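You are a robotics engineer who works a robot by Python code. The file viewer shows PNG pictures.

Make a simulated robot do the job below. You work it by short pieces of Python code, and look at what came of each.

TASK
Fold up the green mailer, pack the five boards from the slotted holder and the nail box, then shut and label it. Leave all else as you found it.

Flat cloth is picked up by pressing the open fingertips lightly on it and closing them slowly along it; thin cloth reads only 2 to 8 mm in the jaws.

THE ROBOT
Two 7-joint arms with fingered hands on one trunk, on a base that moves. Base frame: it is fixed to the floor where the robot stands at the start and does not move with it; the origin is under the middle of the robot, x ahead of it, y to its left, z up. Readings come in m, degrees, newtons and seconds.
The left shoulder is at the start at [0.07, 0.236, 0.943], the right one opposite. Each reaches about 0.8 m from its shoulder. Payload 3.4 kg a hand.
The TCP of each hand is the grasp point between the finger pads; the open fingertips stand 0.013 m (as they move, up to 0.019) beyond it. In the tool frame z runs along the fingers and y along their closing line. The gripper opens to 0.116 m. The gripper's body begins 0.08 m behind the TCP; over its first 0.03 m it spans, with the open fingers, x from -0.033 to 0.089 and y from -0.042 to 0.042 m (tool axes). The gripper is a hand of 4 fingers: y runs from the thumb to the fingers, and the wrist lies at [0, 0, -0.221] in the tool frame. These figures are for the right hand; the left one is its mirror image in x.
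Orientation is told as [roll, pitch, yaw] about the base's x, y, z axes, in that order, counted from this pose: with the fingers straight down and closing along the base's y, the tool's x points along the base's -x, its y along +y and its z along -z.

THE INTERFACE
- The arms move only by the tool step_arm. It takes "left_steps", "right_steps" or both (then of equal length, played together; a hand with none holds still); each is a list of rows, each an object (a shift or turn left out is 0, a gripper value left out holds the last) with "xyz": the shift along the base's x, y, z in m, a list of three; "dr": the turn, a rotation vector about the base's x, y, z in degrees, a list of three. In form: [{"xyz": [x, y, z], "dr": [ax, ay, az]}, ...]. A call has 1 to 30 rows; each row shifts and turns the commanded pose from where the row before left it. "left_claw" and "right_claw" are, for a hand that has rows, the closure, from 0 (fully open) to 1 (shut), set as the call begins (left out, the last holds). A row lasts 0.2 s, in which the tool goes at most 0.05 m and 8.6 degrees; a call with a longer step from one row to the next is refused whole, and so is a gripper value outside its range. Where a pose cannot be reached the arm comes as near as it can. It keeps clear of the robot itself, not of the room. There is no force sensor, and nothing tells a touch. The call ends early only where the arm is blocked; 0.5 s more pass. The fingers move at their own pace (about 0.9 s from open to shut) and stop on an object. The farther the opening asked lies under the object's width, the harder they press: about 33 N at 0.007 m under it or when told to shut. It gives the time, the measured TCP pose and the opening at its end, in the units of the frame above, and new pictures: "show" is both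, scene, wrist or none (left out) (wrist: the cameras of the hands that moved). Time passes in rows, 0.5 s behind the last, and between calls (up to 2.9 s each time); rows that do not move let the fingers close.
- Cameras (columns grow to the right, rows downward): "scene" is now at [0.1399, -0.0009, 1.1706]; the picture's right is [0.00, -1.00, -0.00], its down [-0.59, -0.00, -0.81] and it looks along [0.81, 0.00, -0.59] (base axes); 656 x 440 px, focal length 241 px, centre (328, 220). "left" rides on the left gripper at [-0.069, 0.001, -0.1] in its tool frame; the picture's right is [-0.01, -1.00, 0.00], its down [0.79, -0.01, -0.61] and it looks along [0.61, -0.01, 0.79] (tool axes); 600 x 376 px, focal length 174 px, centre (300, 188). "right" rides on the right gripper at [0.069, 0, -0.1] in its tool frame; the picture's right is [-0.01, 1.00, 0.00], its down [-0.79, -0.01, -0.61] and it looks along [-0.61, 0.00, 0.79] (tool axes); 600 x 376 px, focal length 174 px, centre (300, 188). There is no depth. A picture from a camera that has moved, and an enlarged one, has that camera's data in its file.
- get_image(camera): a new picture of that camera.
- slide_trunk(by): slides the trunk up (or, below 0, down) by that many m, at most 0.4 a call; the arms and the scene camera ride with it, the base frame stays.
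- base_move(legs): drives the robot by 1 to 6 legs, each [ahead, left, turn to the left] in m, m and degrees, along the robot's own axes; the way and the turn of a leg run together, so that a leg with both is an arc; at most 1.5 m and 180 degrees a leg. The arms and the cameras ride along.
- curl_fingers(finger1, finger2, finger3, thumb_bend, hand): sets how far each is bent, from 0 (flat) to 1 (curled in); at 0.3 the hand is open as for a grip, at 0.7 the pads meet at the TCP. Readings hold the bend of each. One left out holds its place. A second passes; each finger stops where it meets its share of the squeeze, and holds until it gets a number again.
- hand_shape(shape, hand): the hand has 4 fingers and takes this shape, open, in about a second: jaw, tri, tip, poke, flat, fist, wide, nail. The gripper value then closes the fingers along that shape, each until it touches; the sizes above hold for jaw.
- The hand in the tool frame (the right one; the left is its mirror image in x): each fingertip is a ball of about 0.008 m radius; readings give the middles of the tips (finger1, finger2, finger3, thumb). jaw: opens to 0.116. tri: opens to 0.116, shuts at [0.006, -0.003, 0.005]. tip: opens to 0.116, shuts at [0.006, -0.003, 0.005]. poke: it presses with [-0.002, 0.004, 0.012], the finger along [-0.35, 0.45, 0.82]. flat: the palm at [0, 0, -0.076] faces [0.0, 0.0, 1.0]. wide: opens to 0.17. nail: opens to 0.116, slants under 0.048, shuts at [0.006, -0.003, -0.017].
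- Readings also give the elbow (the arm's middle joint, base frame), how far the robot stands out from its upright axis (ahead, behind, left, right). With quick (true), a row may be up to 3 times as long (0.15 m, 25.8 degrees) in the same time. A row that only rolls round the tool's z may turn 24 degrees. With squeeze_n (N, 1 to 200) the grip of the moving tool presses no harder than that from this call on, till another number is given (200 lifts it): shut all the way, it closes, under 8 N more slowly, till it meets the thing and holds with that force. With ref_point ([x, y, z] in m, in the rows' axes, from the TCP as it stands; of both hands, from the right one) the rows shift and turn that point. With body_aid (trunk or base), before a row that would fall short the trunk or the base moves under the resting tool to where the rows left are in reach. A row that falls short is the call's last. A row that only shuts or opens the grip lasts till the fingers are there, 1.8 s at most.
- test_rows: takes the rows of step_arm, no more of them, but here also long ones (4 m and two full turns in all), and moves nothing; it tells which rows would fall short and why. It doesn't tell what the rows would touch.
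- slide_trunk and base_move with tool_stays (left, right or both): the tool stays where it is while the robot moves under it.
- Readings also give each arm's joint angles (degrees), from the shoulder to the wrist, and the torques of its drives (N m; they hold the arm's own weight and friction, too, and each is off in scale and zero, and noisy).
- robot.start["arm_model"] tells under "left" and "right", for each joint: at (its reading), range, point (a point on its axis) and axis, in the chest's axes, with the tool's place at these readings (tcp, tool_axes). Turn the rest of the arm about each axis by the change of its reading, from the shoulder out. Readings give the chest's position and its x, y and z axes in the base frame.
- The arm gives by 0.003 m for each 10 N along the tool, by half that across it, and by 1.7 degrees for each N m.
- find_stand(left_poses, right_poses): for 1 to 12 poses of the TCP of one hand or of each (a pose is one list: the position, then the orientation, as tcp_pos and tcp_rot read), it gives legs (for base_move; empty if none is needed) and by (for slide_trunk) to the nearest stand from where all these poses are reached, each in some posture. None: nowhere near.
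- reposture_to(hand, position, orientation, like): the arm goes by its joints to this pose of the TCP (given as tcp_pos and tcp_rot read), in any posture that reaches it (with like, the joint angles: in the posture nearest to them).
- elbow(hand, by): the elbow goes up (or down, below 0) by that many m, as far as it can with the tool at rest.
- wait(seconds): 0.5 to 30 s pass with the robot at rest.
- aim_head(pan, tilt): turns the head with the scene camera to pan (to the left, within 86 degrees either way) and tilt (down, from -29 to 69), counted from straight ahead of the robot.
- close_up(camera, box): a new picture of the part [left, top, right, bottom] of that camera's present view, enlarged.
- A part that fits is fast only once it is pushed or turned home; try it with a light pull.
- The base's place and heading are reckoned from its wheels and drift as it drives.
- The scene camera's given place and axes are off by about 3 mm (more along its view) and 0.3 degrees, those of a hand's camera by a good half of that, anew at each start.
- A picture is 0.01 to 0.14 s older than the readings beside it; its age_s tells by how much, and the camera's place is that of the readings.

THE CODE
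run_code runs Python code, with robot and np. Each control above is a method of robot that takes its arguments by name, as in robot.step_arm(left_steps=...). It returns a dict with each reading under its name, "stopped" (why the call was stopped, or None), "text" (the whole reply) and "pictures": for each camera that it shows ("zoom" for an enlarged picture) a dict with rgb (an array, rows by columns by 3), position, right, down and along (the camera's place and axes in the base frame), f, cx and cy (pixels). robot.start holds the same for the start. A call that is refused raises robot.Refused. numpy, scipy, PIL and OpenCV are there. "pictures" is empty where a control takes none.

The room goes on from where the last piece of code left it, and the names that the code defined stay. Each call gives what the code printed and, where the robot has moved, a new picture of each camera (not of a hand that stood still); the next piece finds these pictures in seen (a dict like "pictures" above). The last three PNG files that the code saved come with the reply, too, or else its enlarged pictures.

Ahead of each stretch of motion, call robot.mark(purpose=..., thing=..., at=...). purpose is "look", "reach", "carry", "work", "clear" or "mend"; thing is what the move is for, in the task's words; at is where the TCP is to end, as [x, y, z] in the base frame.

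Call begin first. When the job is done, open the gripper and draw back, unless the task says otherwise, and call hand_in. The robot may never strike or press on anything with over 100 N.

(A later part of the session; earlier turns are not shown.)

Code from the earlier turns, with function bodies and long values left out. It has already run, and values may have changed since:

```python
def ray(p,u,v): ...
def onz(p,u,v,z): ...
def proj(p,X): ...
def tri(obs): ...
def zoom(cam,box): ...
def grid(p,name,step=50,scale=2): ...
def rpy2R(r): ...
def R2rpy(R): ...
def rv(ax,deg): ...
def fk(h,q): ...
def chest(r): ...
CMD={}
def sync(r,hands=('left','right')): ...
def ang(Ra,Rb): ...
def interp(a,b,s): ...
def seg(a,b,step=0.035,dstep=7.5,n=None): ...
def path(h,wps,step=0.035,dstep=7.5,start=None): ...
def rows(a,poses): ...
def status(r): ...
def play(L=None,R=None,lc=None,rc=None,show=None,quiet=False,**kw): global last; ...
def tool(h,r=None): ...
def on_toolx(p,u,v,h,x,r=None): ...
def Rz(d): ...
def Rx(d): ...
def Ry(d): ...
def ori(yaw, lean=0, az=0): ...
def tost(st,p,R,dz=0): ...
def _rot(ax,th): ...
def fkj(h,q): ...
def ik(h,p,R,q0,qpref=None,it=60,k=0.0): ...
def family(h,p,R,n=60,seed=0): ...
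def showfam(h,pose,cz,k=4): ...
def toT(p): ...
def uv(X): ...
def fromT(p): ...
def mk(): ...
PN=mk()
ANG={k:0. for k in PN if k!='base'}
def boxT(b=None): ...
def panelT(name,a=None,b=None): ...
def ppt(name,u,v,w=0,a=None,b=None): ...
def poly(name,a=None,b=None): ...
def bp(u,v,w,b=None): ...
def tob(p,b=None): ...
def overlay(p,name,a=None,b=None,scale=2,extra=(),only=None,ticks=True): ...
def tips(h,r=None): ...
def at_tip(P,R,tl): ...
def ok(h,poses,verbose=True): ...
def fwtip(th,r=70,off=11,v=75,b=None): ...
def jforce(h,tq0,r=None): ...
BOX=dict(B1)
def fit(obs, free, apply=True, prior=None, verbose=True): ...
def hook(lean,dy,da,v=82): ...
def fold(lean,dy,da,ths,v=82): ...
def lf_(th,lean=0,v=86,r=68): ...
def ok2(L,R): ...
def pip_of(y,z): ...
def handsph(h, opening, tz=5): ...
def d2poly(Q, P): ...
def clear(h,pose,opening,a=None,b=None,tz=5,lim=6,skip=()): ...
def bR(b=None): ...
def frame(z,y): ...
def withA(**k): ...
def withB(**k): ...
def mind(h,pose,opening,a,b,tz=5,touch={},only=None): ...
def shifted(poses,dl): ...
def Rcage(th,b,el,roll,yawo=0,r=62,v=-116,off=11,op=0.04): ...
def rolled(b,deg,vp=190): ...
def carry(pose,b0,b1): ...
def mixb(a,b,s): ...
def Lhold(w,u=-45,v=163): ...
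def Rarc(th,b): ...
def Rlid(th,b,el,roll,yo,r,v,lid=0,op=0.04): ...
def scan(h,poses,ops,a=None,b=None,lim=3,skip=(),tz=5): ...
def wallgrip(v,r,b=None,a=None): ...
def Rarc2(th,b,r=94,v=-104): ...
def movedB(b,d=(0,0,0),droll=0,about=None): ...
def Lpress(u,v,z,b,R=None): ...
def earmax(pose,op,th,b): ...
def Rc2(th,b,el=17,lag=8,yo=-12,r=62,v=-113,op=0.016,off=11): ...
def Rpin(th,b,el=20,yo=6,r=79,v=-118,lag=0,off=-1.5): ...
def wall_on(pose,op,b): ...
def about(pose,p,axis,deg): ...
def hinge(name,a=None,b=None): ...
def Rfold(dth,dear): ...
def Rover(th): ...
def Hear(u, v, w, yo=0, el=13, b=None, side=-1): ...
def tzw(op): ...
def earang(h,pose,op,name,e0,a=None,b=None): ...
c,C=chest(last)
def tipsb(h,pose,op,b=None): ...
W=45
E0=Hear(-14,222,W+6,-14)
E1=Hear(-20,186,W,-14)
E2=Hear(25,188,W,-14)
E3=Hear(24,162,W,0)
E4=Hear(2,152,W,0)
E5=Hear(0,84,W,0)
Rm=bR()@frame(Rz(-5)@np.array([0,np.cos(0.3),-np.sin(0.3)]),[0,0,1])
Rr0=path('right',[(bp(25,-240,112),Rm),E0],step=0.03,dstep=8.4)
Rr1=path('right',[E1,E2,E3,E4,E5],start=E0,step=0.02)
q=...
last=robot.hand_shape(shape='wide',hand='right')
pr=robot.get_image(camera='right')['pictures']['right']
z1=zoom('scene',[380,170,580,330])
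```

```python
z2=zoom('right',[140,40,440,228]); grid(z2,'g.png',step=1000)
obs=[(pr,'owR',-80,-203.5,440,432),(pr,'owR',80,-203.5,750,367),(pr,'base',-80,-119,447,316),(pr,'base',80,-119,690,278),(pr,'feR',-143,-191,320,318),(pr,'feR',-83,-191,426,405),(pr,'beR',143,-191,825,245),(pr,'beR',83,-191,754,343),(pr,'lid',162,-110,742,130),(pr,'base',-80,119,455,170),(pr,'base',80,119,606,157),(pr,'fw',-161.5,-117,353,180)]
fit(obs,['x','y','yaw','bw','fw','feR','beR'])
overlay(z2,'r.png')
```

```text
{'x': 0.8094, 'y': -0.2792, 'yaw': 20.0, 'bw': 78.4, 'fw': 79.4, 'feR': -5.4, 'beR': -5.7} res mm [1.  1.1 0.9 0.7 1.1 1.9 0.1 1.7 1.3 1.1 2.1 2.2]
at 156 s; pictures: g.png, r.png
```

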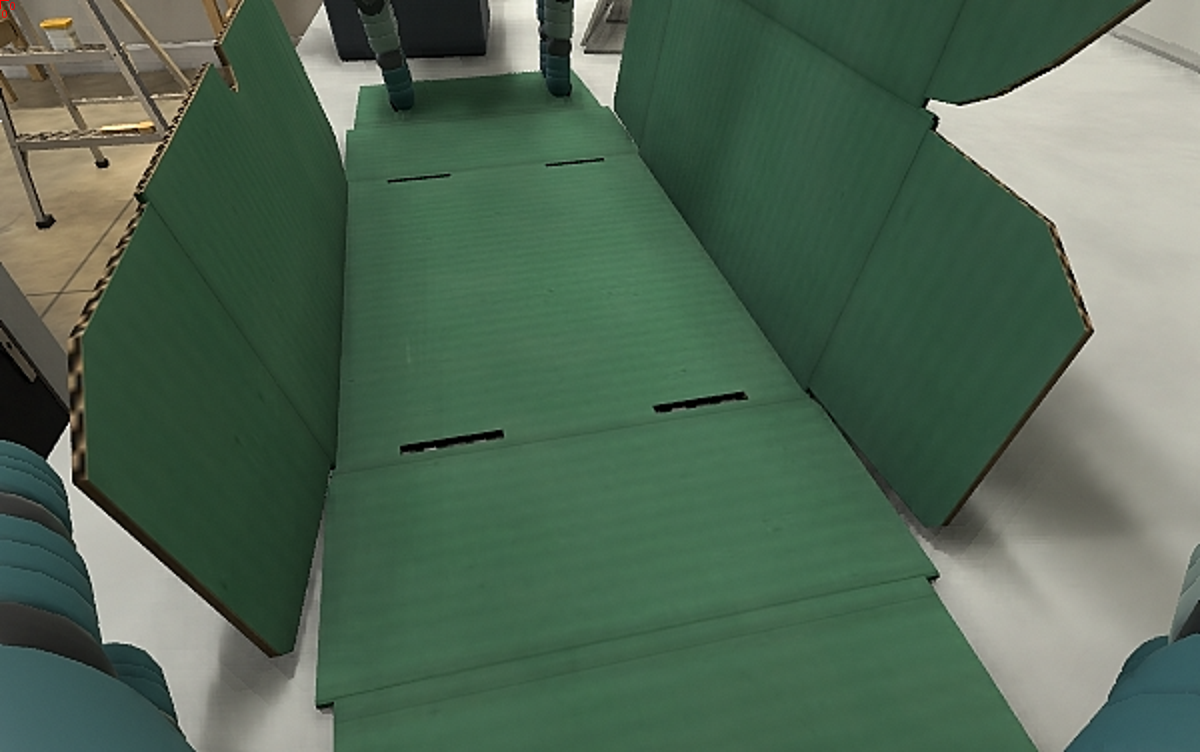

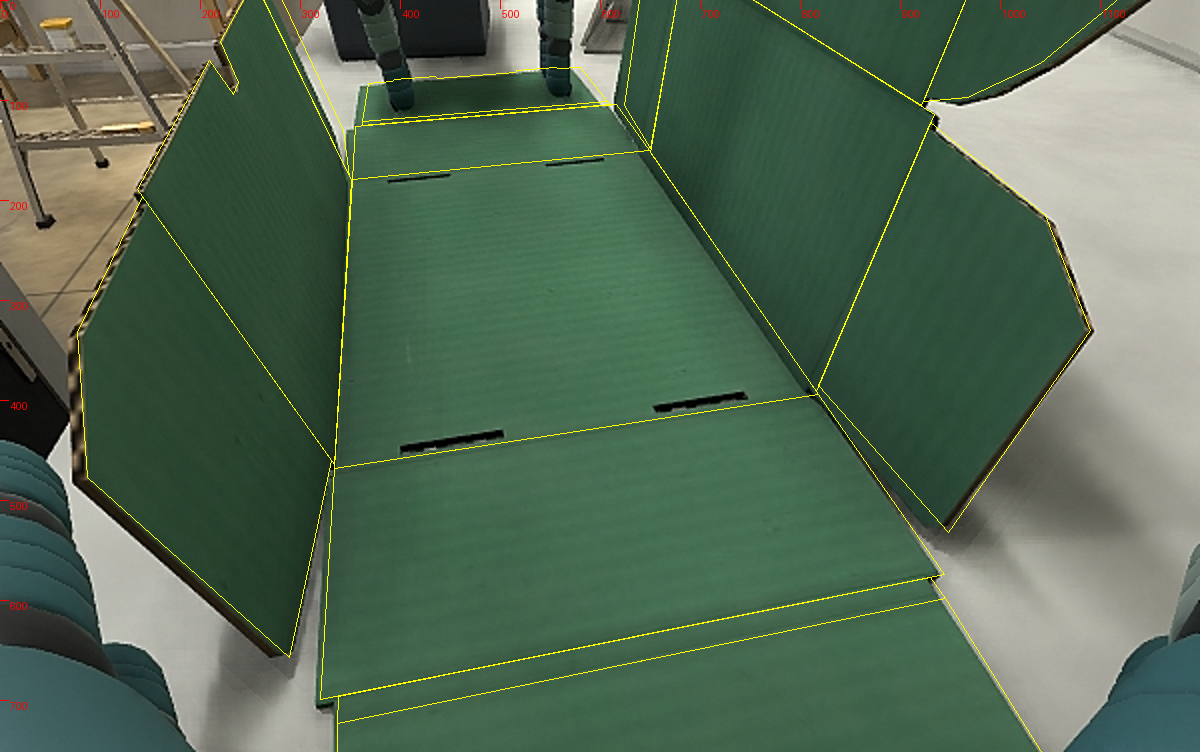

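```python
E1=Hear(-25,185,W,-14); E2=Hear(27,187,W,-14); E3=Hear(27,161,W,0); E4=Hear(2,152,W,0); E5=Hear(0,87,W,0)
Ra=path('right',[Hear(-23,208,W+3,-14)+(0.02,),E1+(0.024,),E2+(0.02,),E3+(0.02,)],dstep=5)
Rb=path('right',[E4+(0.009,),E5+(0.014,)],start=E3)
print(tipsb('right',Ra[0],.17).round().tolist())
g=scan('right',Ra,0.17,lim=5,tz=-12,skip=('feR','beR'))
if g and ok('right',Ra+Rb):
    robot.mark(purpose='work',thing='green mailer (right ears)',at=[float(x) for x in E5[0]])
    play(R=Ra,quiet=True,show='wrist'); p_a=last['pictures']['right']
    play(R=Rb,rc=0.5,show='both')
    print(np.round(np.array(last['right_fingertips'])*1000,1))
    a=withA(feR=140,beR=140)
    overlay(p_a,'a.png',withA(feR=37,beR=0)); pr=last['pictures']['right']; overlay(pr,'r.png',a)
    z1=zoom('scene',[370,200,530,330]); overlay(z1,'o.png',a)
```

```text
[[72.0, -246.0, 71.0], [-108.0, -202.0, 71.0], [70.0, -254.0, 34.0], [-110.0, -210.0, 34.0]]
t 160.4 stopped None
left [ 0.7228 -0.0389  0.815 ] [-0.2, 0.1, 110.8] err mm [-2.7  0.4 10.5] deg 0.4 open 0.0856 elb [0.612, 0.2423, 1.1] q [63.9, 31.3, -99.8, 118.2, -121.2, 80.9, 93.8]
right [ 0.8399 -0.365   0.8495] [-0.9, 77.0, -70.7] err mm [ 0.7 -4.1  0. ] deg 0.2 open 0.1454 elb [0.6991, -0.6177, 1.109] q [8.0, 71.7, -49.1, 78.2, -23.0, 80.6, 139.1]
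chest [0.4478, -0.1872, 1.2124]
[[ 18.7  73.8  -0.7]
 [-18.9  59.2   6.5]
 [-18.9 -84.   -5.9]
 [ 19.4 -85.3  -7.2]]
at 160 s; pictures: scene, right, a.png, r.png, o.png
```

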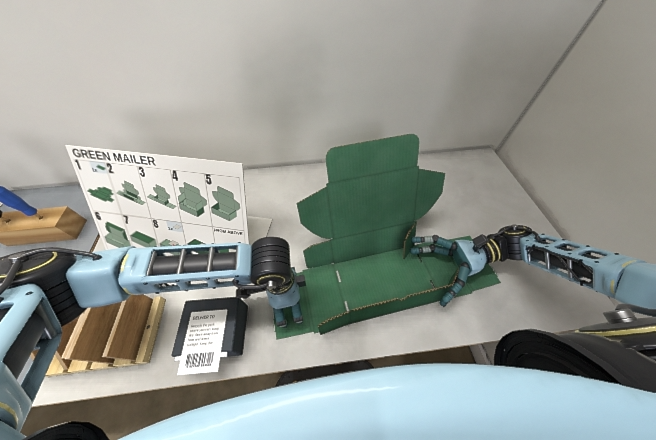

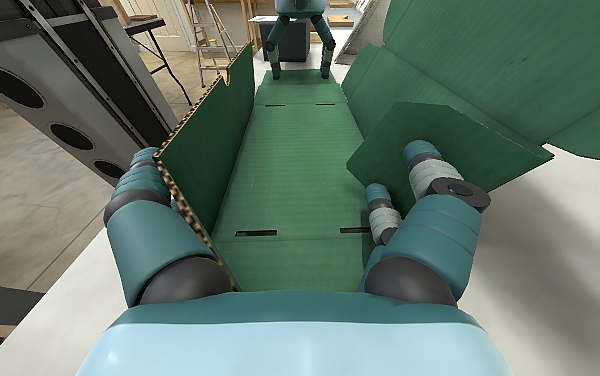

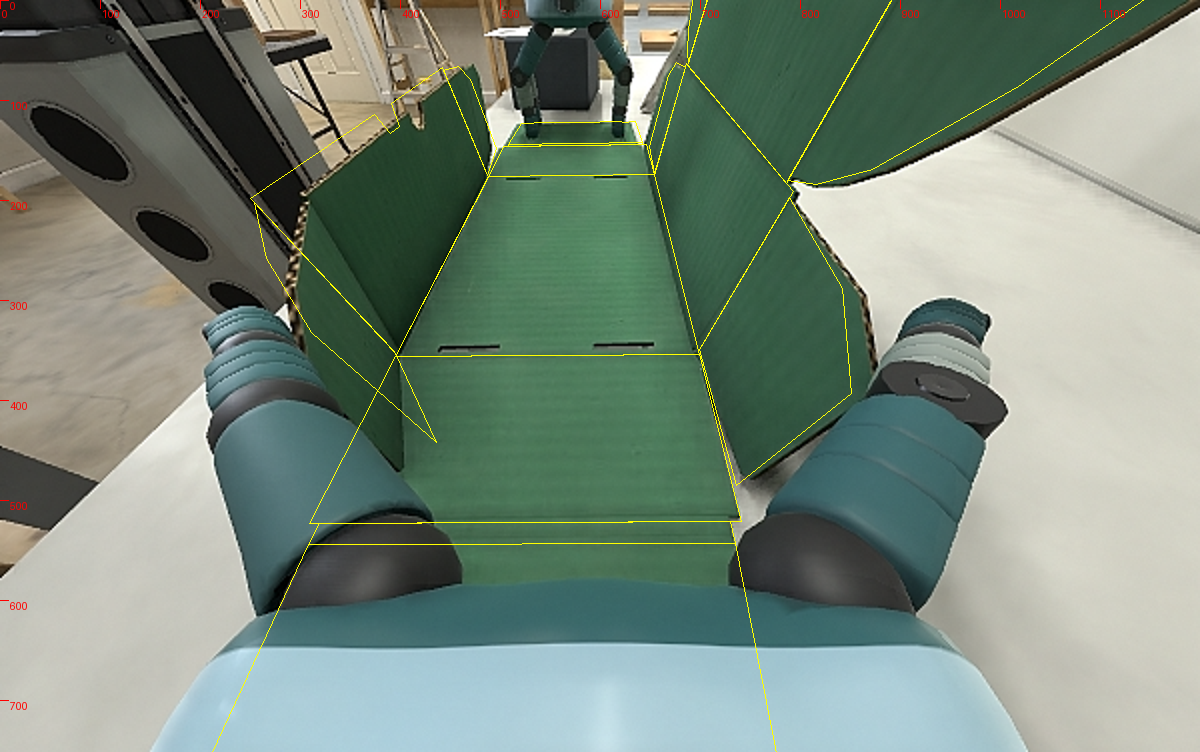

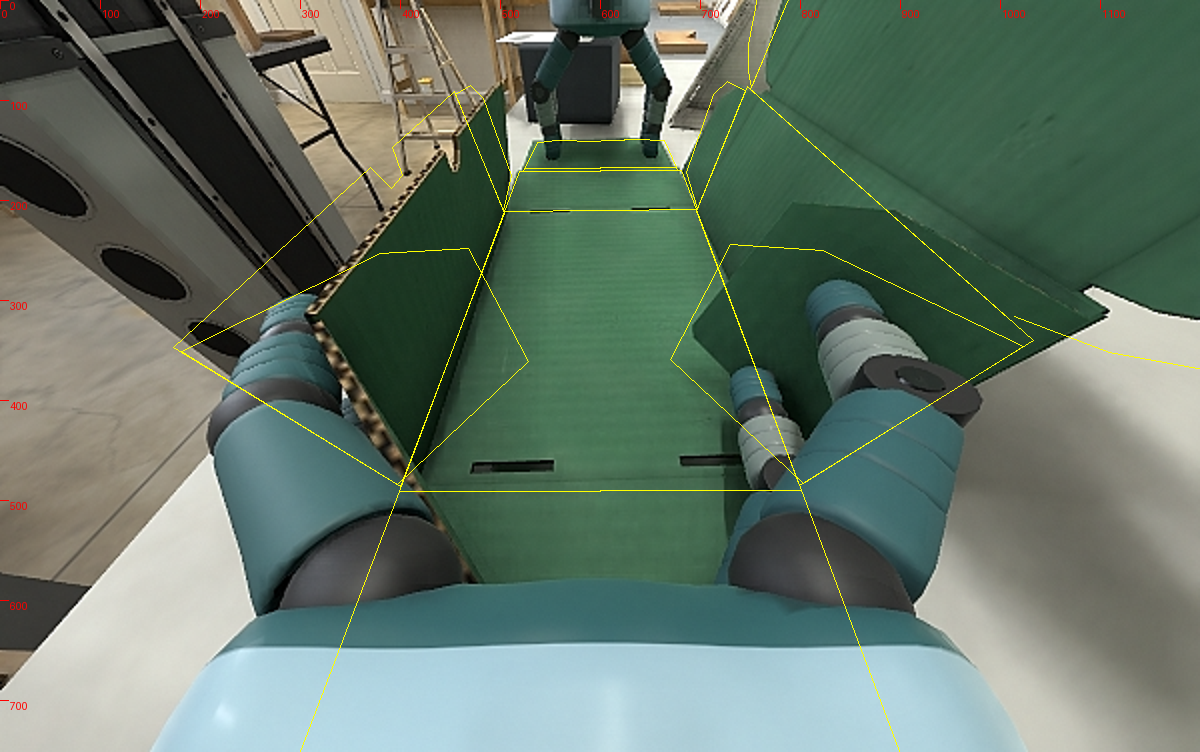

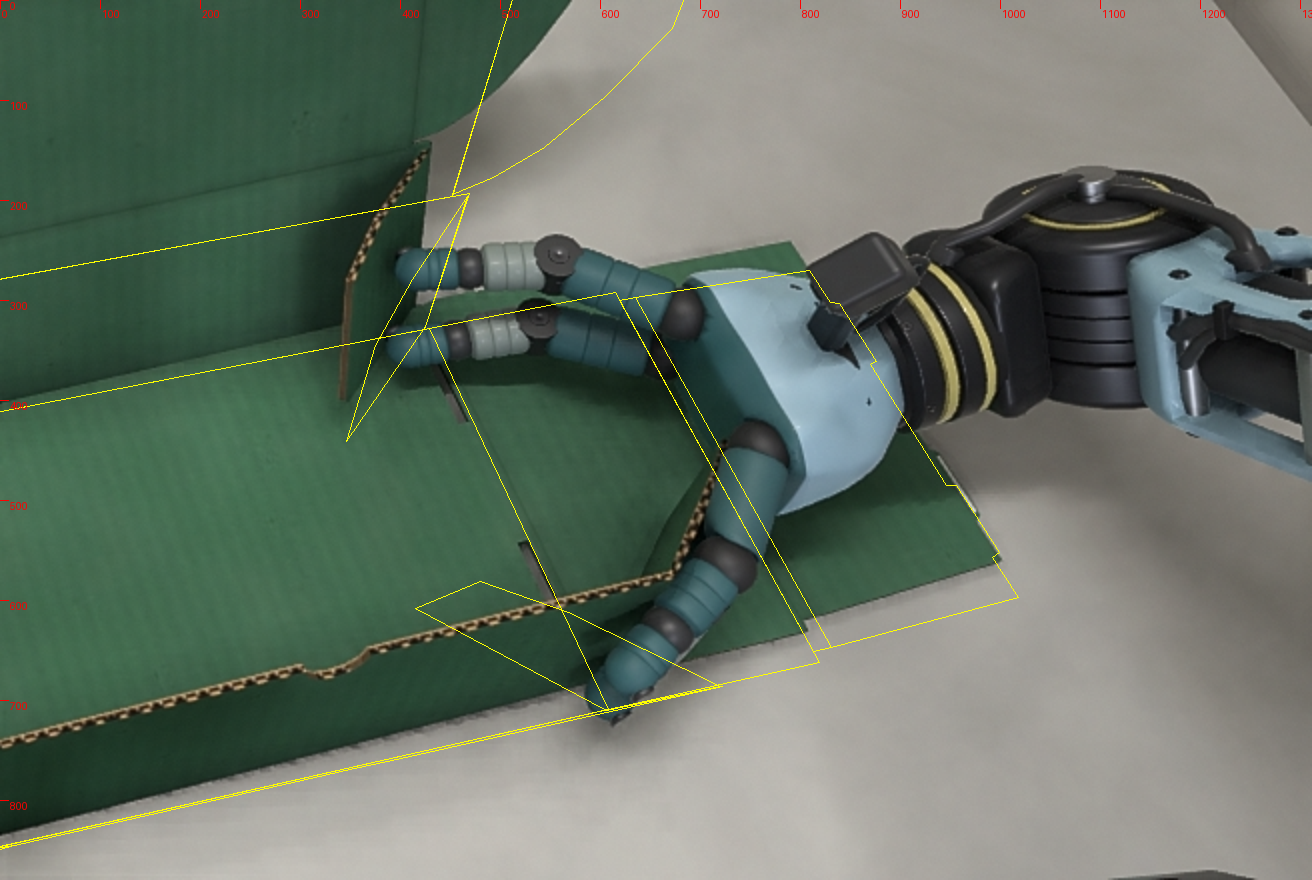

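```python
ANG.update(beR=125,feR=50,fw=92,bw=68)
obs=[(pr,'beR',143,-191,793,205,-3),(pr,'beR',83,-191,694,332,-3),(pr,'beR',156,-165,890,208,-3),(pr,'bw',162,-117,1104,312),(pr,'lid',162,-110,1082,288),(pr,'fw',-161.5,-117,315,317),(pr,'fw',-161.5,-12,442,152),(pr,'base',-80,119,508,212),(pr,'base',80,119,700,208),(pr,'base',-58,-113,472,467),(pr,'base',-25,-113,553,466),
 (z1,'iwR',-73,-290.5,1001,560),(z1,'iwR',73,-290.5,792,241),(z1,'owR',-80,-203.5,806,630),(z1,'fw',-161.5,-117,675,573),(z1,'feR',-143,-191,725,440),(z1,'beR',143,-191,350,280),(z1,'beR',83,-191,344,399)]
fit(obs,['x','y','yaw','bw','fw','feR','beR'])
overlay(pr,'r.png'); overlay(z1,'o.png')
print(np.round([tob(t) for t in tips('right')]))
```

```text
{'x': 0.8134, 'y': -0.2738, 'yaw': 21.9, 'bw': 65.6, 'fw': 97.0, 'feR': 38.5, 'beR': 137.4} res mm [4.9 4.2 8.6 5.5 7.  5.1 3.9 0.9 2.7 4.3 3.7 3.3 5.4 2.5 4.4 6.  2.7 4.9]
[[  64.  -93.   63.]
 [  50.  -94.   25.]
 [ -94. -102.   28.]
 [ -95.  -95.   66.]]
at 160 s; pictures: r.png, o.png
```

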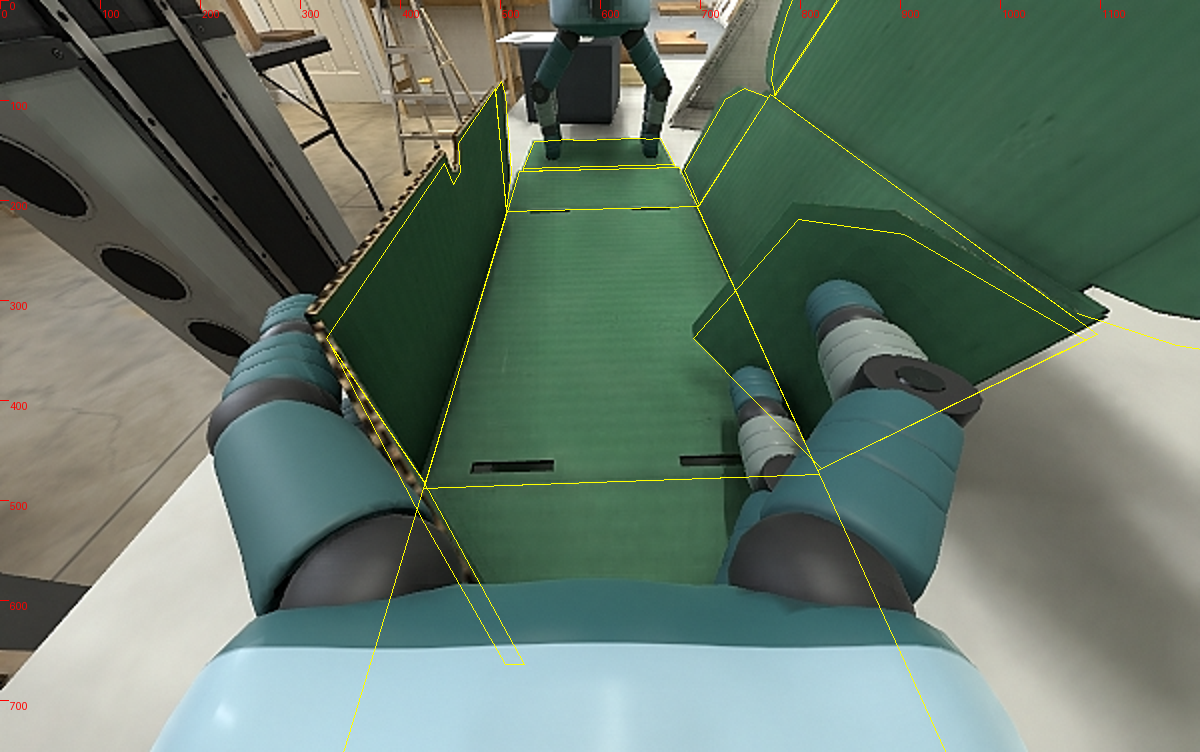

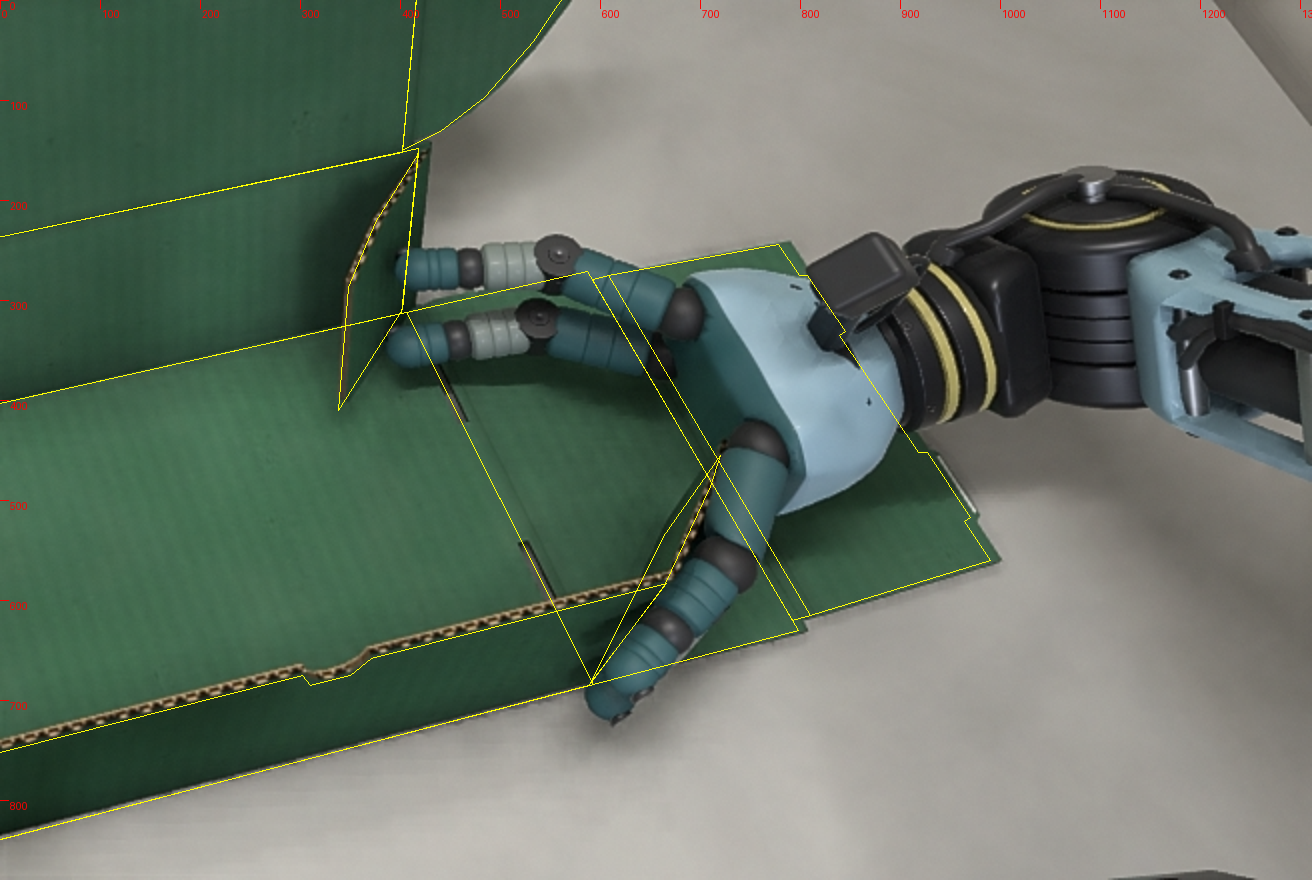

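```python
def Hear(u,v,w,yo=0,el=13,ro=0,b=None,side=-1):
    b=b or BOX
    z=Rz(yo)@np.array([0,-side*np.cos(np.radians(el)),-np.sin(np.radians(el))])
    y=Rz(yo)@np.array([np.cos(np.radians(ro)),0,np.sin(np.radians(ro))])
    return (bp(u,side*v,w,b),bR(b)@frame(z,y))
BOX.update(x=0.8125,y=-0.2765,yaw=21.3); ANG.update(fw=79,bw=77,beR=72,feR=18)
print(tob(CMD['right'][0]))
A1=Hear(-12,172,48); A2=Hear(-50,184,55,ro=20)
Ra=path('right',[A1+(0.025,),A2+(0.02,)])
for i,p_ in enumerate(Ra): print(i,tipsb('right',p_,0.148).round().tolist(),clear('right',p_,0.148,tz=-3,lim=3))
print('after closing',clear('right',A2,0.085,lim=12))
wp=[Hear(-28,181,55,ro=20),Hear(-8,170,54,ro=19),Hear(4,152,52,ro=15),Hear(4,128,47,ro=5),Hear(0,105,45),Hear(0,90,45)]
e=18;e2=72
for p_ in wp:
    r1=earang('right',p_,0.085,'feR',e); r2=earang('right',p_,0.085,'beR',e2); e=r1[0]; e2=r2[0]
    print(r1,r2,clear('right',p_,0.085,lim=8,skip=('feR','beR')))
    print('    at fw=88',earang('right',p_,0.085,'feR',e-15,withA(fw=88)))
print(ok('right',Ra+path('right',wp,start=A2)))
```

```text
[ -5.8 -88.4  45. ]
0 [[75.0, -110.0, 65.0], [-89.0, -107.0, 65.0], [74.0, -118.0, 28.0], [-89.0, -116.0, 28.0]] fw:f3tip-7,f3mid-4,thtip-5,thmid-1 feR:f3tip-5,f3mid-8,f3prox+2,thtip+3,thmid+0 beR:f1mid-9,f1prox+2,f2tip-5,f2mid-8
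1 [[73.0, -130.0, 66.0], [-91.0, -128.0, 66.0], [73.0, -139.0, 29.0], [-91.0, -137.0, 29.0]] feR:f3tip+0,f3mid-9,f3prox-6,thtip-8,thmid-8 beR:f1tip-6,f1mid-2
2 [[72.0, -151.0, 66.0], [-92.0, -150.0, 66.0], [72.0, -159.0, 30.0], [-92.0, -158.0, 30.0]] feR:f3mid-6,f3prox+1,thtip-1,thmid-9,thprox+1
3 [[70.0, -171.0, 67.0], [-94.0, -171.0, 67.0], [70.0, -180.0, 30.0], [-94.0, -180.0, 30.0]] feR:thmid+0
4 [[55.0, -173.0, 79.0], [-108.0, -177.0, 60.0], [59.0, -182.0, 42.0], [-104.0, -186.0, 24.0]] 
5 [[38.0, -175.0, 90.0], [-122.0, -183.0, 54.0], [47.0, -183.0, 53.0], [-113.0, -192.0, 17.0]] 
6 [[21.0, -177.0, 100.0], [-134.0, -190.0, 46.0], [34.0, -185.0, 65.0], [-121.0, -198.0, 12.0]] 
after closing 
(np.float64(22.0), 'f3tip', 1, array([ -98., -184.])) (np.float64(72.0), 'f1tip', 23, array([ 151., -213.])) 
    at fw=88 (np.float64(19.0), 'f3tip', 0, array([-100., -184.]))
(np.float64(42.0), 'thtip', 0, array([-130., -171.])) (np.float64(72.0), 'f1tip', 10, array([ 153., -191.])) 
    at fw=88 (np.float64(39.0), 'f3tip', 0, array([ -99., -180.]))
(np.float64(67.0), 'thtip', 0, array([-130., -166.])) (np.float64(77.0), 'f1tip', 0, array([ 152., -170.])) 
    at fw=88 (np.float64(63.0), 'thtip', 0, array([-135., -159.]))
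(np.float64(101.0), 'thtip', 0, array([-133., -159.])) (np.float64(104.0), 'f1tip', 0, array([ 141., -158.])) 
    at fw=88 (np.float64(104.0), 'thtip', 0, array([-139., -149.]))
(np.float64(131.0), 'thtip', 0, array([-136., -162.])) (np.float64(130.0), 'f1tip', 0, array([ 134., -163.])) 
    at fw=88 (np.float64(141.0), 'thtip', 0, array([-141., -153.]))
(np.float64(144.0), 'f3tip', 0, array([ -99., -159.])) (np.float64(143.0), 'f2tip', 0, array([  98., -160.])) 
    at fw=88 (np.float64(152.0), 'thtip', 0, array([-141., -164.]))
True
at 160 s; pictures: scene
```

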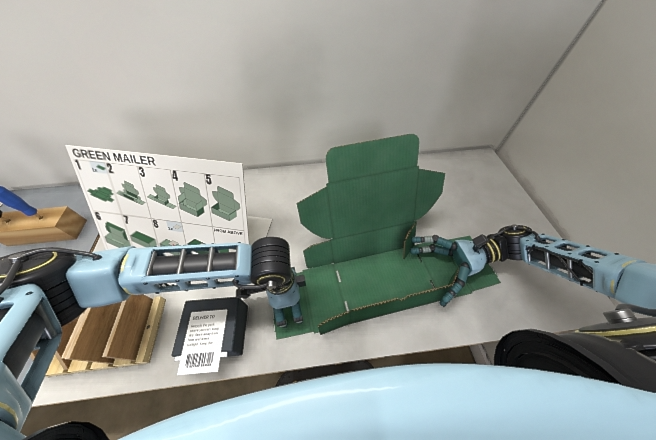

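```python
A1=Hear(-12,172,48); A2=Hear(-48,184,58,ro=22,el=8)
Ra=path('right',[A1+(0.025,),A2+(0.02,)])
print(tipsb('right',A2,0.15).round().tolist(),clear('right',A2,0.15,tz=-3,lim=8))
if ok('right',Ra):
    robot.mark(purpose='mend',thing='green mailer (front right ear, stuck halfway)',at=[float(x) for x in A2[0]])
    play(R=Ra[:-1],rc=1-0.15/0.17,quiet=True)
    play(R=Ra[-1:]*3,rc=0.5,show='both')
    print(np.round(np.array(last['right_fingertips'])*1000,1))
    pr=last['pictures']['right']; overlay(pr,'r.png')
    z1=zoom('scene',[370,200,530,330]); overlay(z1,'o.png')
```

```text
[[22.0, -182.0, 107.0], [-132.0, -190.0, 46.0], [36.0, -186.0, 72.0], [-118.0, -195.0, 11.0]] table:f3tip+6
t 163.4 stopped None
left [ 0.7243 -0.0385  0.8151] [-0.2, 0.1, 110.7] err mm [-1.2  0.8 10.6] deg 0.3 open 0.0856 elb [0.612, 0.2423, 1.1] q [63.9, 31.1, -99.8, 118.2, -121.2, 81.0, 93.9]
right [ 0.8347 -0.4651  0.8628] [69.1, 66.8, 1.8] err mm [0.1 0.3 0.3] deg 0.2 open 0.0956 elb [0.6954, -0.6179, 1.1002] q [5.9, 70.2, -45.8, 57.6, -22.3, 103.4, 110.0]
chest [0.4471, -0.1875, 1.2107]
[[ 18.7  54.    6.4]
 [-18.4  54.7   5.7]
 [-18.8 -54.1   5. ]
 [ 19.2 -52.3   5.4]]
at 163 s; pictures: scene, right, r.png, o.png
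```

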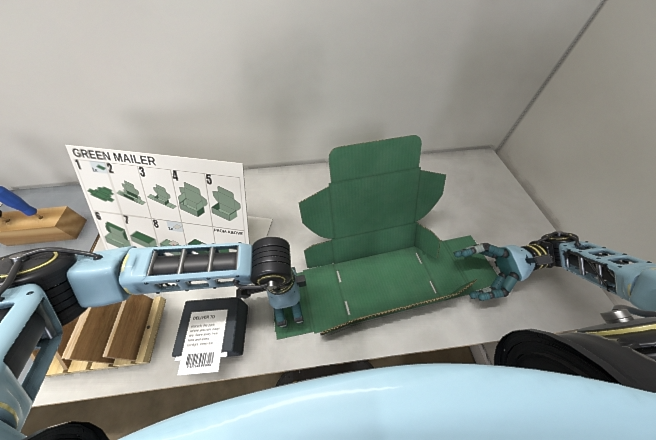

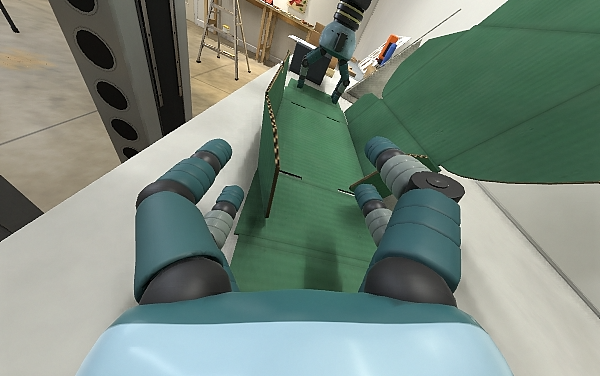

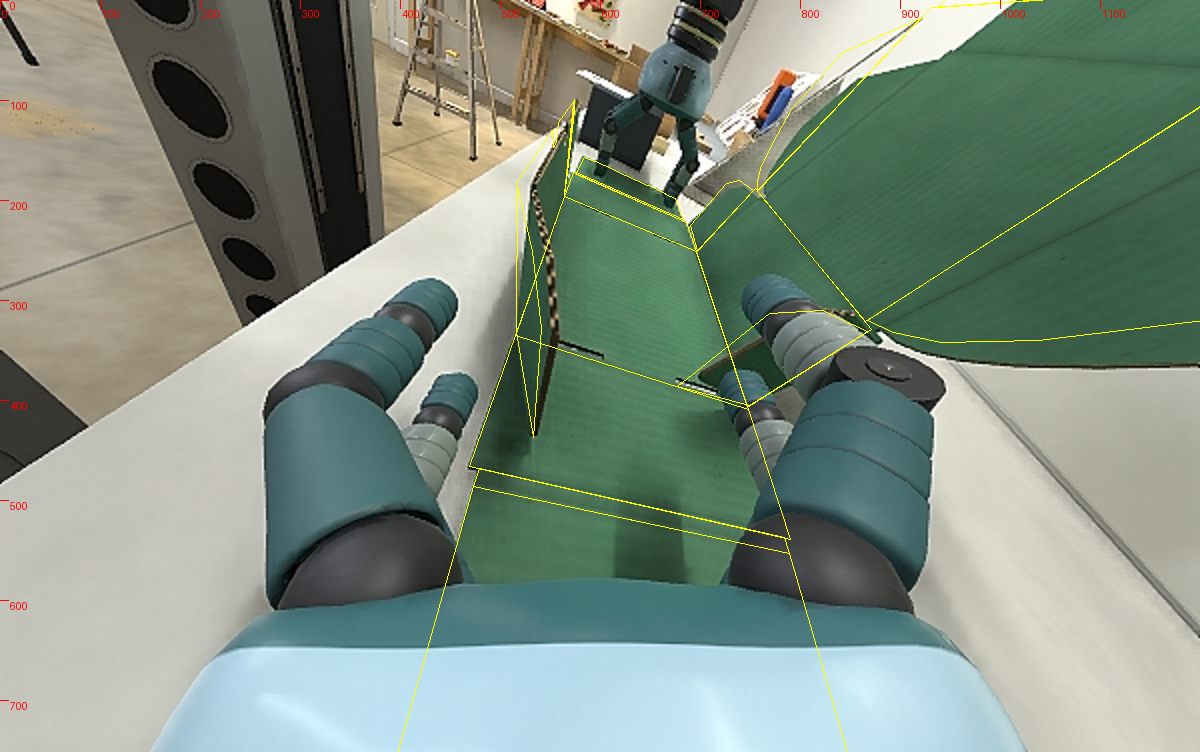

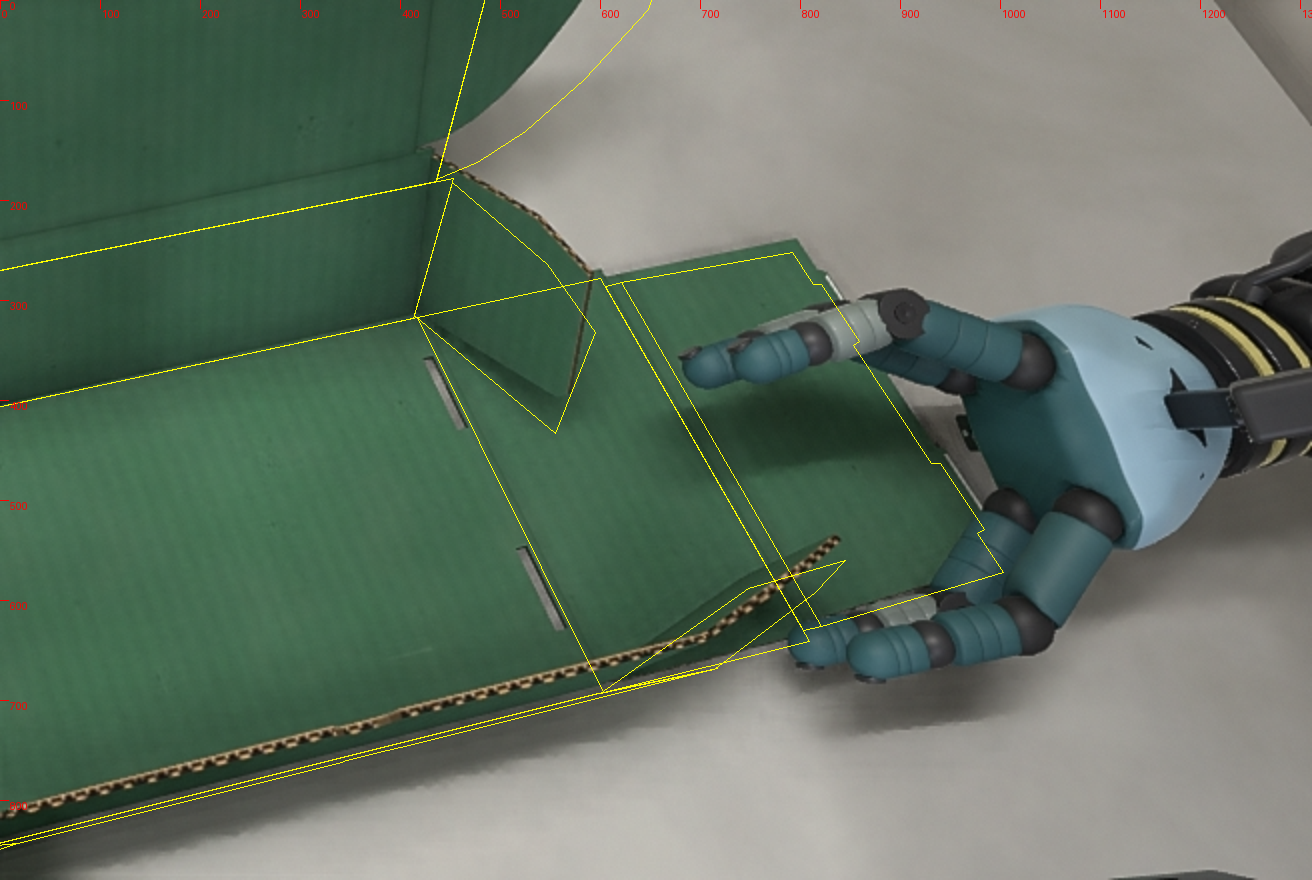

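```python
ANG.update(bw=67,fw=85)
obs=[(pr,'owR',-80,-203.5,467,467),(pr,'base',-80,-119,516,336),(pr,'feR',-83,-191,535,437),(pr,'feR',-143,-191,557,343),(pr,'beR',83,-191,701,378),(pr,'lid',162,-110,880,334),(pr,'lid',162,110,762,196),
 (z1,'iwR',73,-290.5,797,238),(z1,'owR',80,-203.5,601,269),(z1,'base',80,-119,425,313),(z1,'fw',-161.5,-117,708,636),(z1,'feR',-143,-191,838,538),(z1,'beR',143,-191,594,274),(z1,'beR',83,-191,568,398),(z1,'bw',162,-117,432,148)]
fit(obs[:7]+obs[:7]+obs[7:],['x','y','yaw','bw','fw','feR','beR'])
overlay(pr,'r.png')
op=0.092
wp=[Hear(-27,181,57,ro=22,el=8),Hear(-4,171,56,ro=22,el=8),Hear(8,153,54,ro=17,el=8),Hear(8,130,49,ro=6,el=8),Hear(3,108,47,el=8),Hear(2,92,47,el=8)]
e=ANG['feR']-3;e2=ANG['beR']-2
for p_ in wp:
    r1=earang('right',p_,op,'feR',e); r2=earang('right',p_,op,'beR',e2); e=r1[0]; e2=r2[0]
    print(r1,r2,clear('right',p_,op,lim=8,skip=('feR','beR')))
print(earang('right',wp[-1],op,'feR',120,withA(fw=78)))
Rb=path('right',[w+(0.013,) for w in wp],dstep=6); print(len(Rb),ok('right',Rb))
```

```text
{'x': 0.8116, 'y': -0.2773, 'yaw': 22.0, 'bw': 66.1, 'fw': 84.9, 'feR': 16.9, 'beR': 69.2} res mm [2.5 1.  3.  0.9 1.5 1.5 4.7 2.5 1.  3.  0.9 1.5 1.5 4.7 5.6 3.2 4.  1.3
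 1.7 2.4 2.  2.7]
(np.float64(19.876851174349067), 'f3tip', 0, array([ -98., -181.])) (np.float64(67.19490684024042), 'f2tip', 19, array([ 113., -204.])) 
(np.float64(42.87685117434907), 'f3tip', 1, array([ -95., -180.])) (np.float64(67.19490684024042), 'f1tip', 8, array([ 148., -203.])) 
(np.float64(62.87685117434907), 'thtip', 0, array([-133., -163.])) (np.float64(76.19490684024042), 'f1tip', 1, array([ 149., -180.])) 
(np.float64(97.87685117434907), 'thtip', 0, array([-138., -153.])) (np.float64(98.19490684024042), 'f1tip', 0, array([ 138., -164.])) 
(np.float64(131.87685117434907), 'thtip', 0, array([-142., -154.])) (np.float64(128.19490684024044), 'f2tip', 0, array([  96., -149.])) 
(np.float64(147.87685117434907), 'f3tip', 0, array([-105., -156.])) (np.float64(144.19490684024044), 'f2tip', 0, array([  95., -158.])) 
(np.float64(144.0), 'f3tip', 0, array([-101., -159.]))
12 True
at 163 s; pictures: scene, r.png
```

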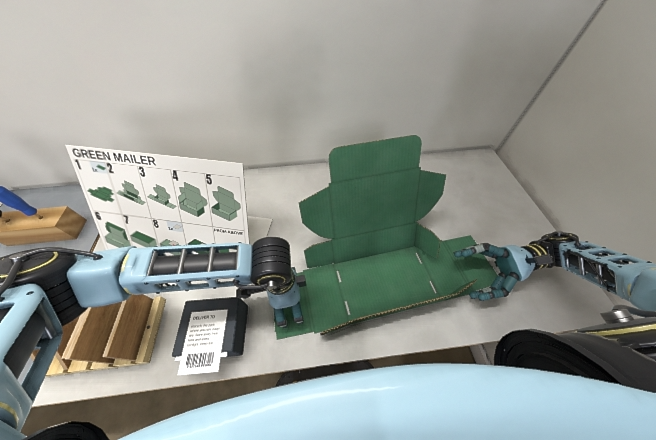

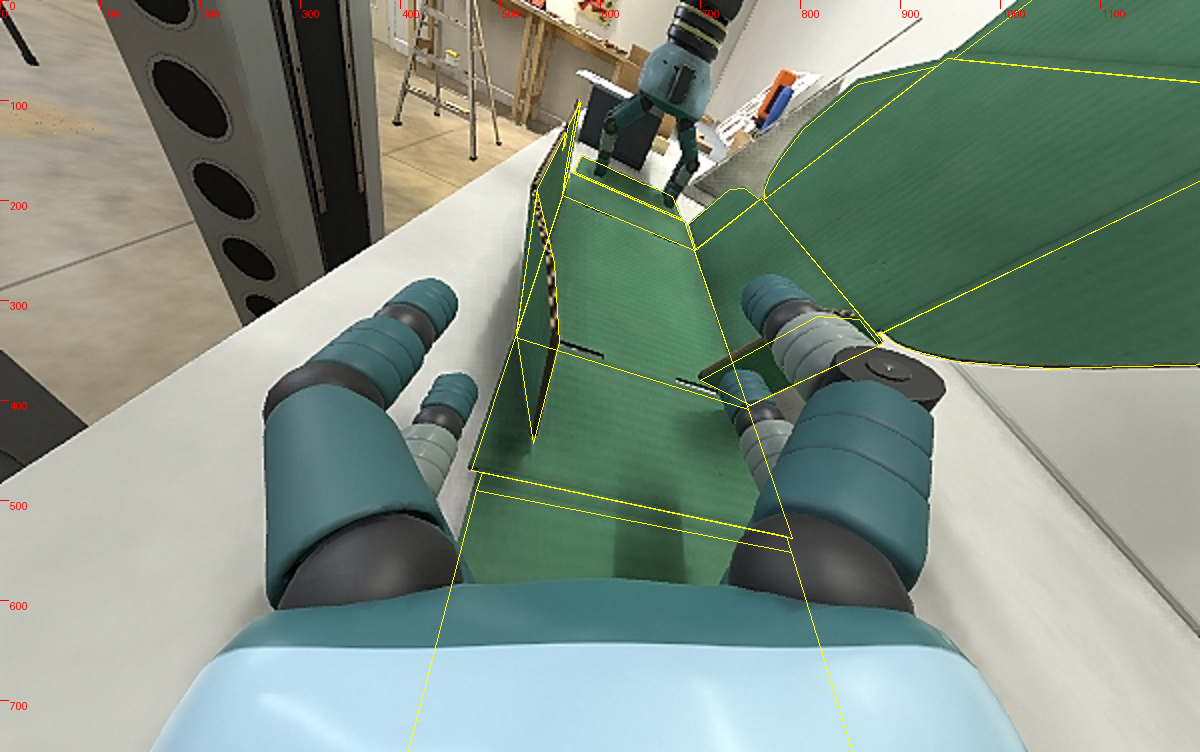

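```python
robot.mark(purpose='work',thing='green mailer (right ears)',at=[float(x) for x in Rb[-1][0]])
play(R=Rb,show='both')
print(np.round(np.array(last['right_fingertips'])*1000,1))
a=withA(feR=143,beR=143,fw=80)
pr=last['pictures']['right']; overlay(pr,'r.png',a)
z1=zoom('scene',[370,200,530,330]); overlay(z1,'o.png',a)
```

```text
t 166.5 stopped None
left [ 0.7244 -0.0384  0.8151] [-0.2, 0.1, 110.7] err mm [-1.1  0.9 10.6] deg 0.3 open 0.0857 elb [0.612, 0.2423, 1.1] q [63.9, 31.1, -99.8, 118.2, -121.2, 81.0, 93.9]
right [ 0.8504 -0.3615  0.8525] [1.7, 82.1, -65.9] err mm [2.4 0.3 1. ] deg 0.5 open 0.0838 elb [0.7075, -0.6008, 1.0858] q [12.4, 65.8, -49.8, 69.8, -24.0, 89.1, 139.1]
chest [0.4472, -0.1875, 1.2108]
[[ 19.2  51.4   4.9]
 [-18.8  49.8   4.4]
 [-19.2 -49.4   4.9]
 [ 18.7 -49.9   5. ]]
at 167 s; pictures: scene, right, r.png, o.png
```

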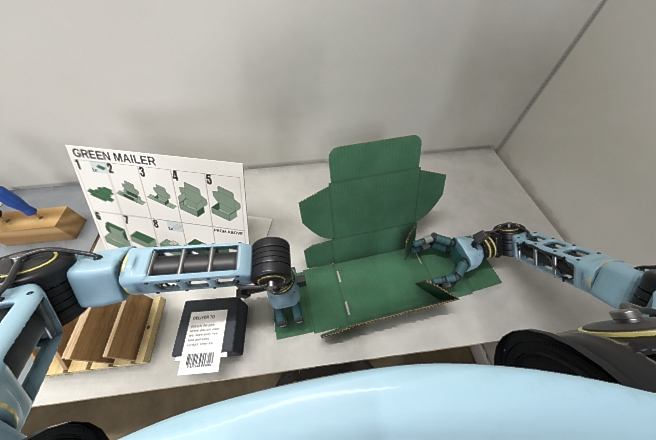

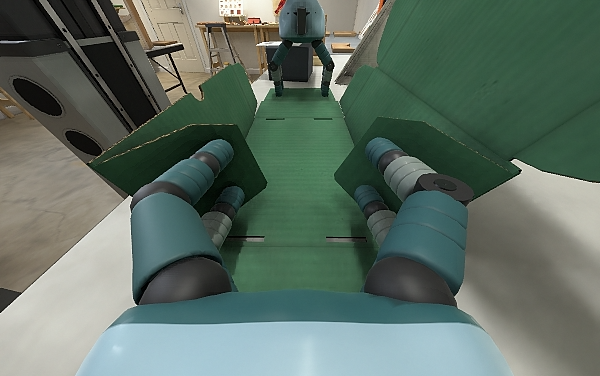

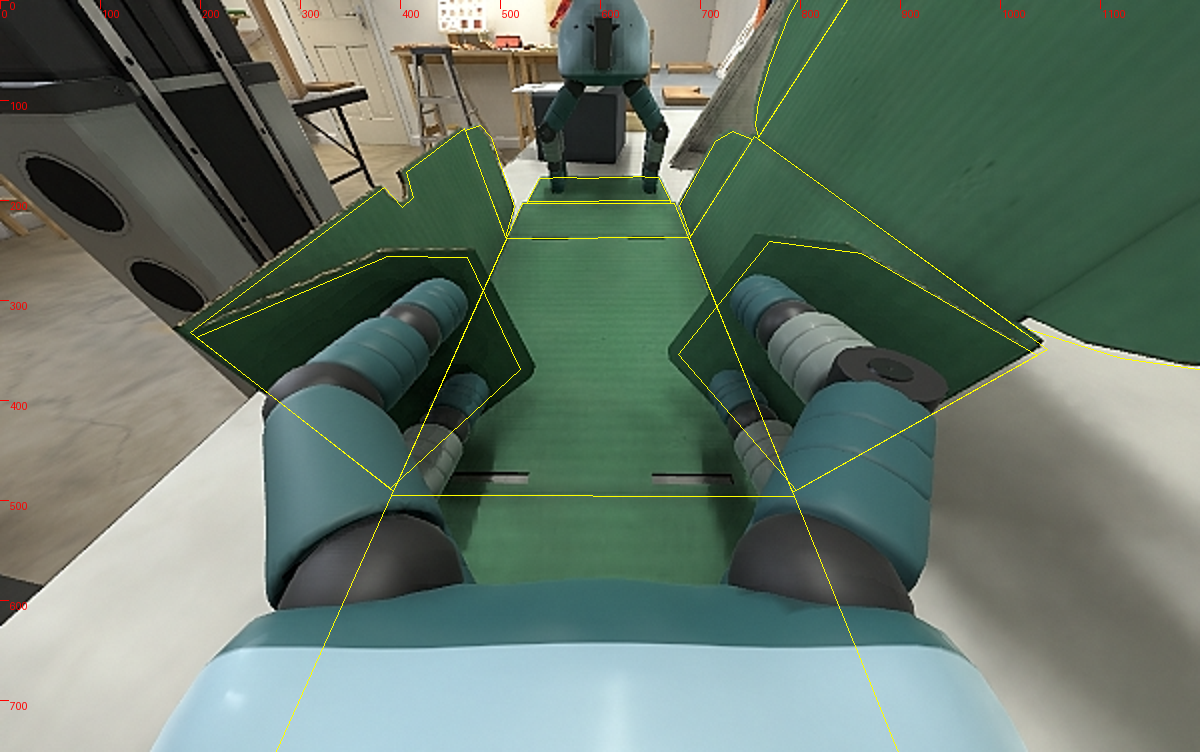

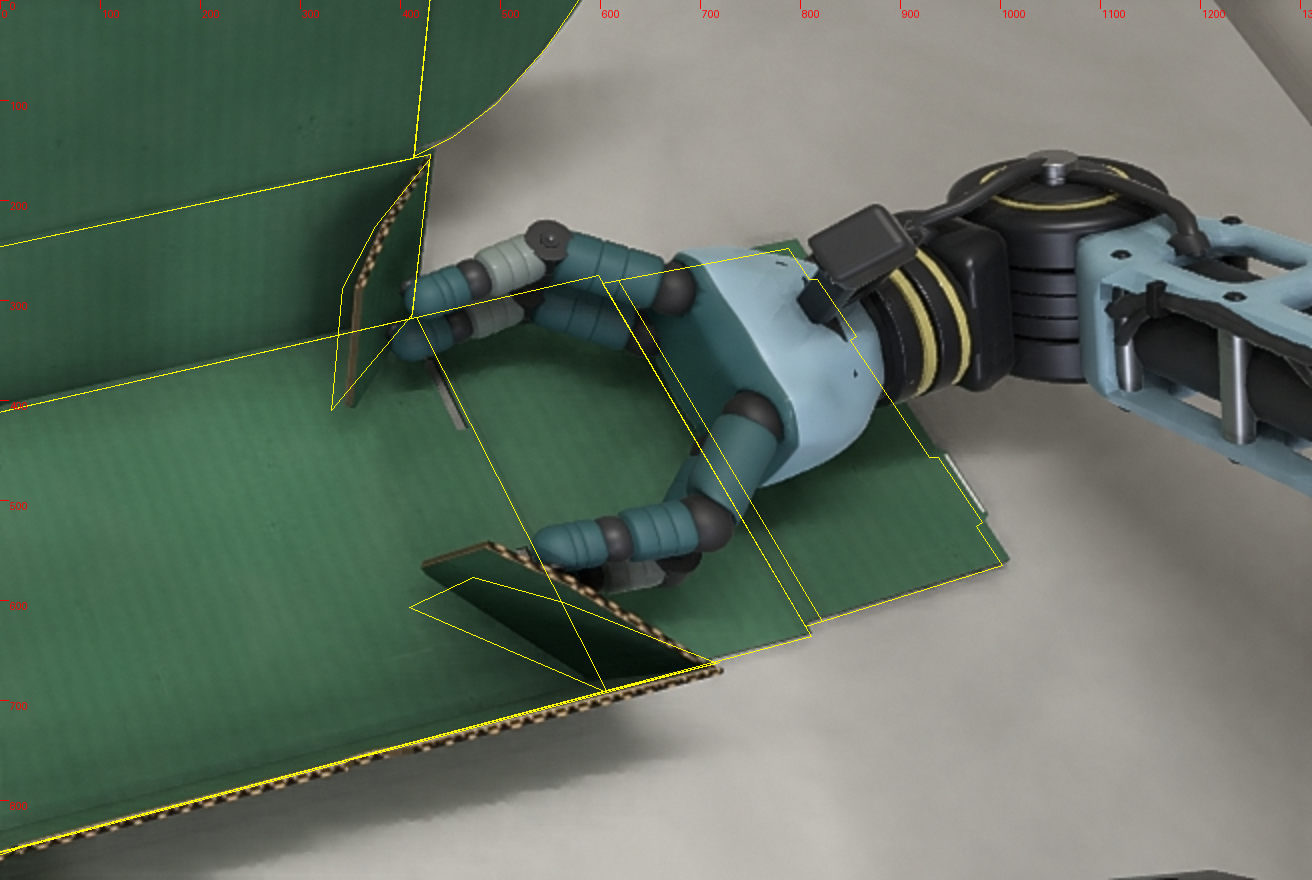

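```python
ANG.update(fw=79,bw=66,beR=74,feR=74)
def wallang(h,pose,op,name,t0,parts,a=None,b=None,tz=5):
    S,N=handsph(h,op,tz); W=pose[0]+S[:,:3]@pose[1].T; a=dict(a or ANG)
    for e in np.arange(t0,170,0.5):
        a[name]=e; best=(99,)
        for k in parts:
            R,t=panelT(k,a,b); d=(d2poly((W-t)@R,np.array(PN[k][2])/1000)-S[:,3])*1000; i=d.argmin()
            if d[i]<best[0]: best=(round(float(d[i]),1),k,N[i],np.round(((W[i]-t)@R)*1000).tolist())
        if best[0]>-0.3: return float(e),best
op=0.004
c,C=chest(last)
for yo in (-12,-5,0):
  for u in (140,120,105,98):
    P=Hear(u,104,45,yo,el=13); F=family('right',C.T@(P[0]-c),C.T@P[1],n=12)
    print(yo,u,wallang('right',P,op,'bw',66,('bw','lid','beR','flR')),'q6 min',min([round(q[5]) for q,_ in F]) if F else None)
```

```text
-12 140 (85.5, (-0.1, 'beR', 'thprox', [153.0, -112.0, -12.0])) q6 min 84
-12 120 (101.5, (0.0, 'beR', 'thprox', [152.0, -111.0, -12.0])) q6 min 81
-12 105 (124.0, (-0.1, 'beR', 'f3mid', [113.0, -111.0, -11.0])) q6 min 79
-12 98 (133.0, (-0.1, 'beR', 'f3mid', [116.0, -111.0, -11.0])) q6 min 79
-5 140 (78.5, (0.0, 'beR', 'thmid', [154.0, -112.0, -12.0])) q6 min 95
-5 120 (94.5, (0.1, 'beR', 'thmid', [150.0, -112.0, -12.0])) q6 min 90
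-5 105 (113.5, (-0.2, 'beR', 'f3mid', [110.0, -111.0, -10.0])) q6 min 88
-5 98 (125.0, (-0.2, 'beR', 'f3mid', [112.0, -111.0, -10.0])) q6 min 87
0 140 (75.5, (0.1, 'flR', 'cam', [227.0, -186.0, -15.0])) q6 min None
0 120 (90.5, (-0.1, 'beR', 'thmid', [149.0, -110.0, -10.0])) q6 min 98
0 105 (107.0, (-0.2, 'bw', 'f3mid', [108.0, -121.0, -11.0])) q6 min 95
0 98 (120.5, (-0.1, 'bw', 'f3mid', [108.0, -121.0, -11.0])) q6 min 93
at 167 s; pictures: none, as the robot has not moved
```

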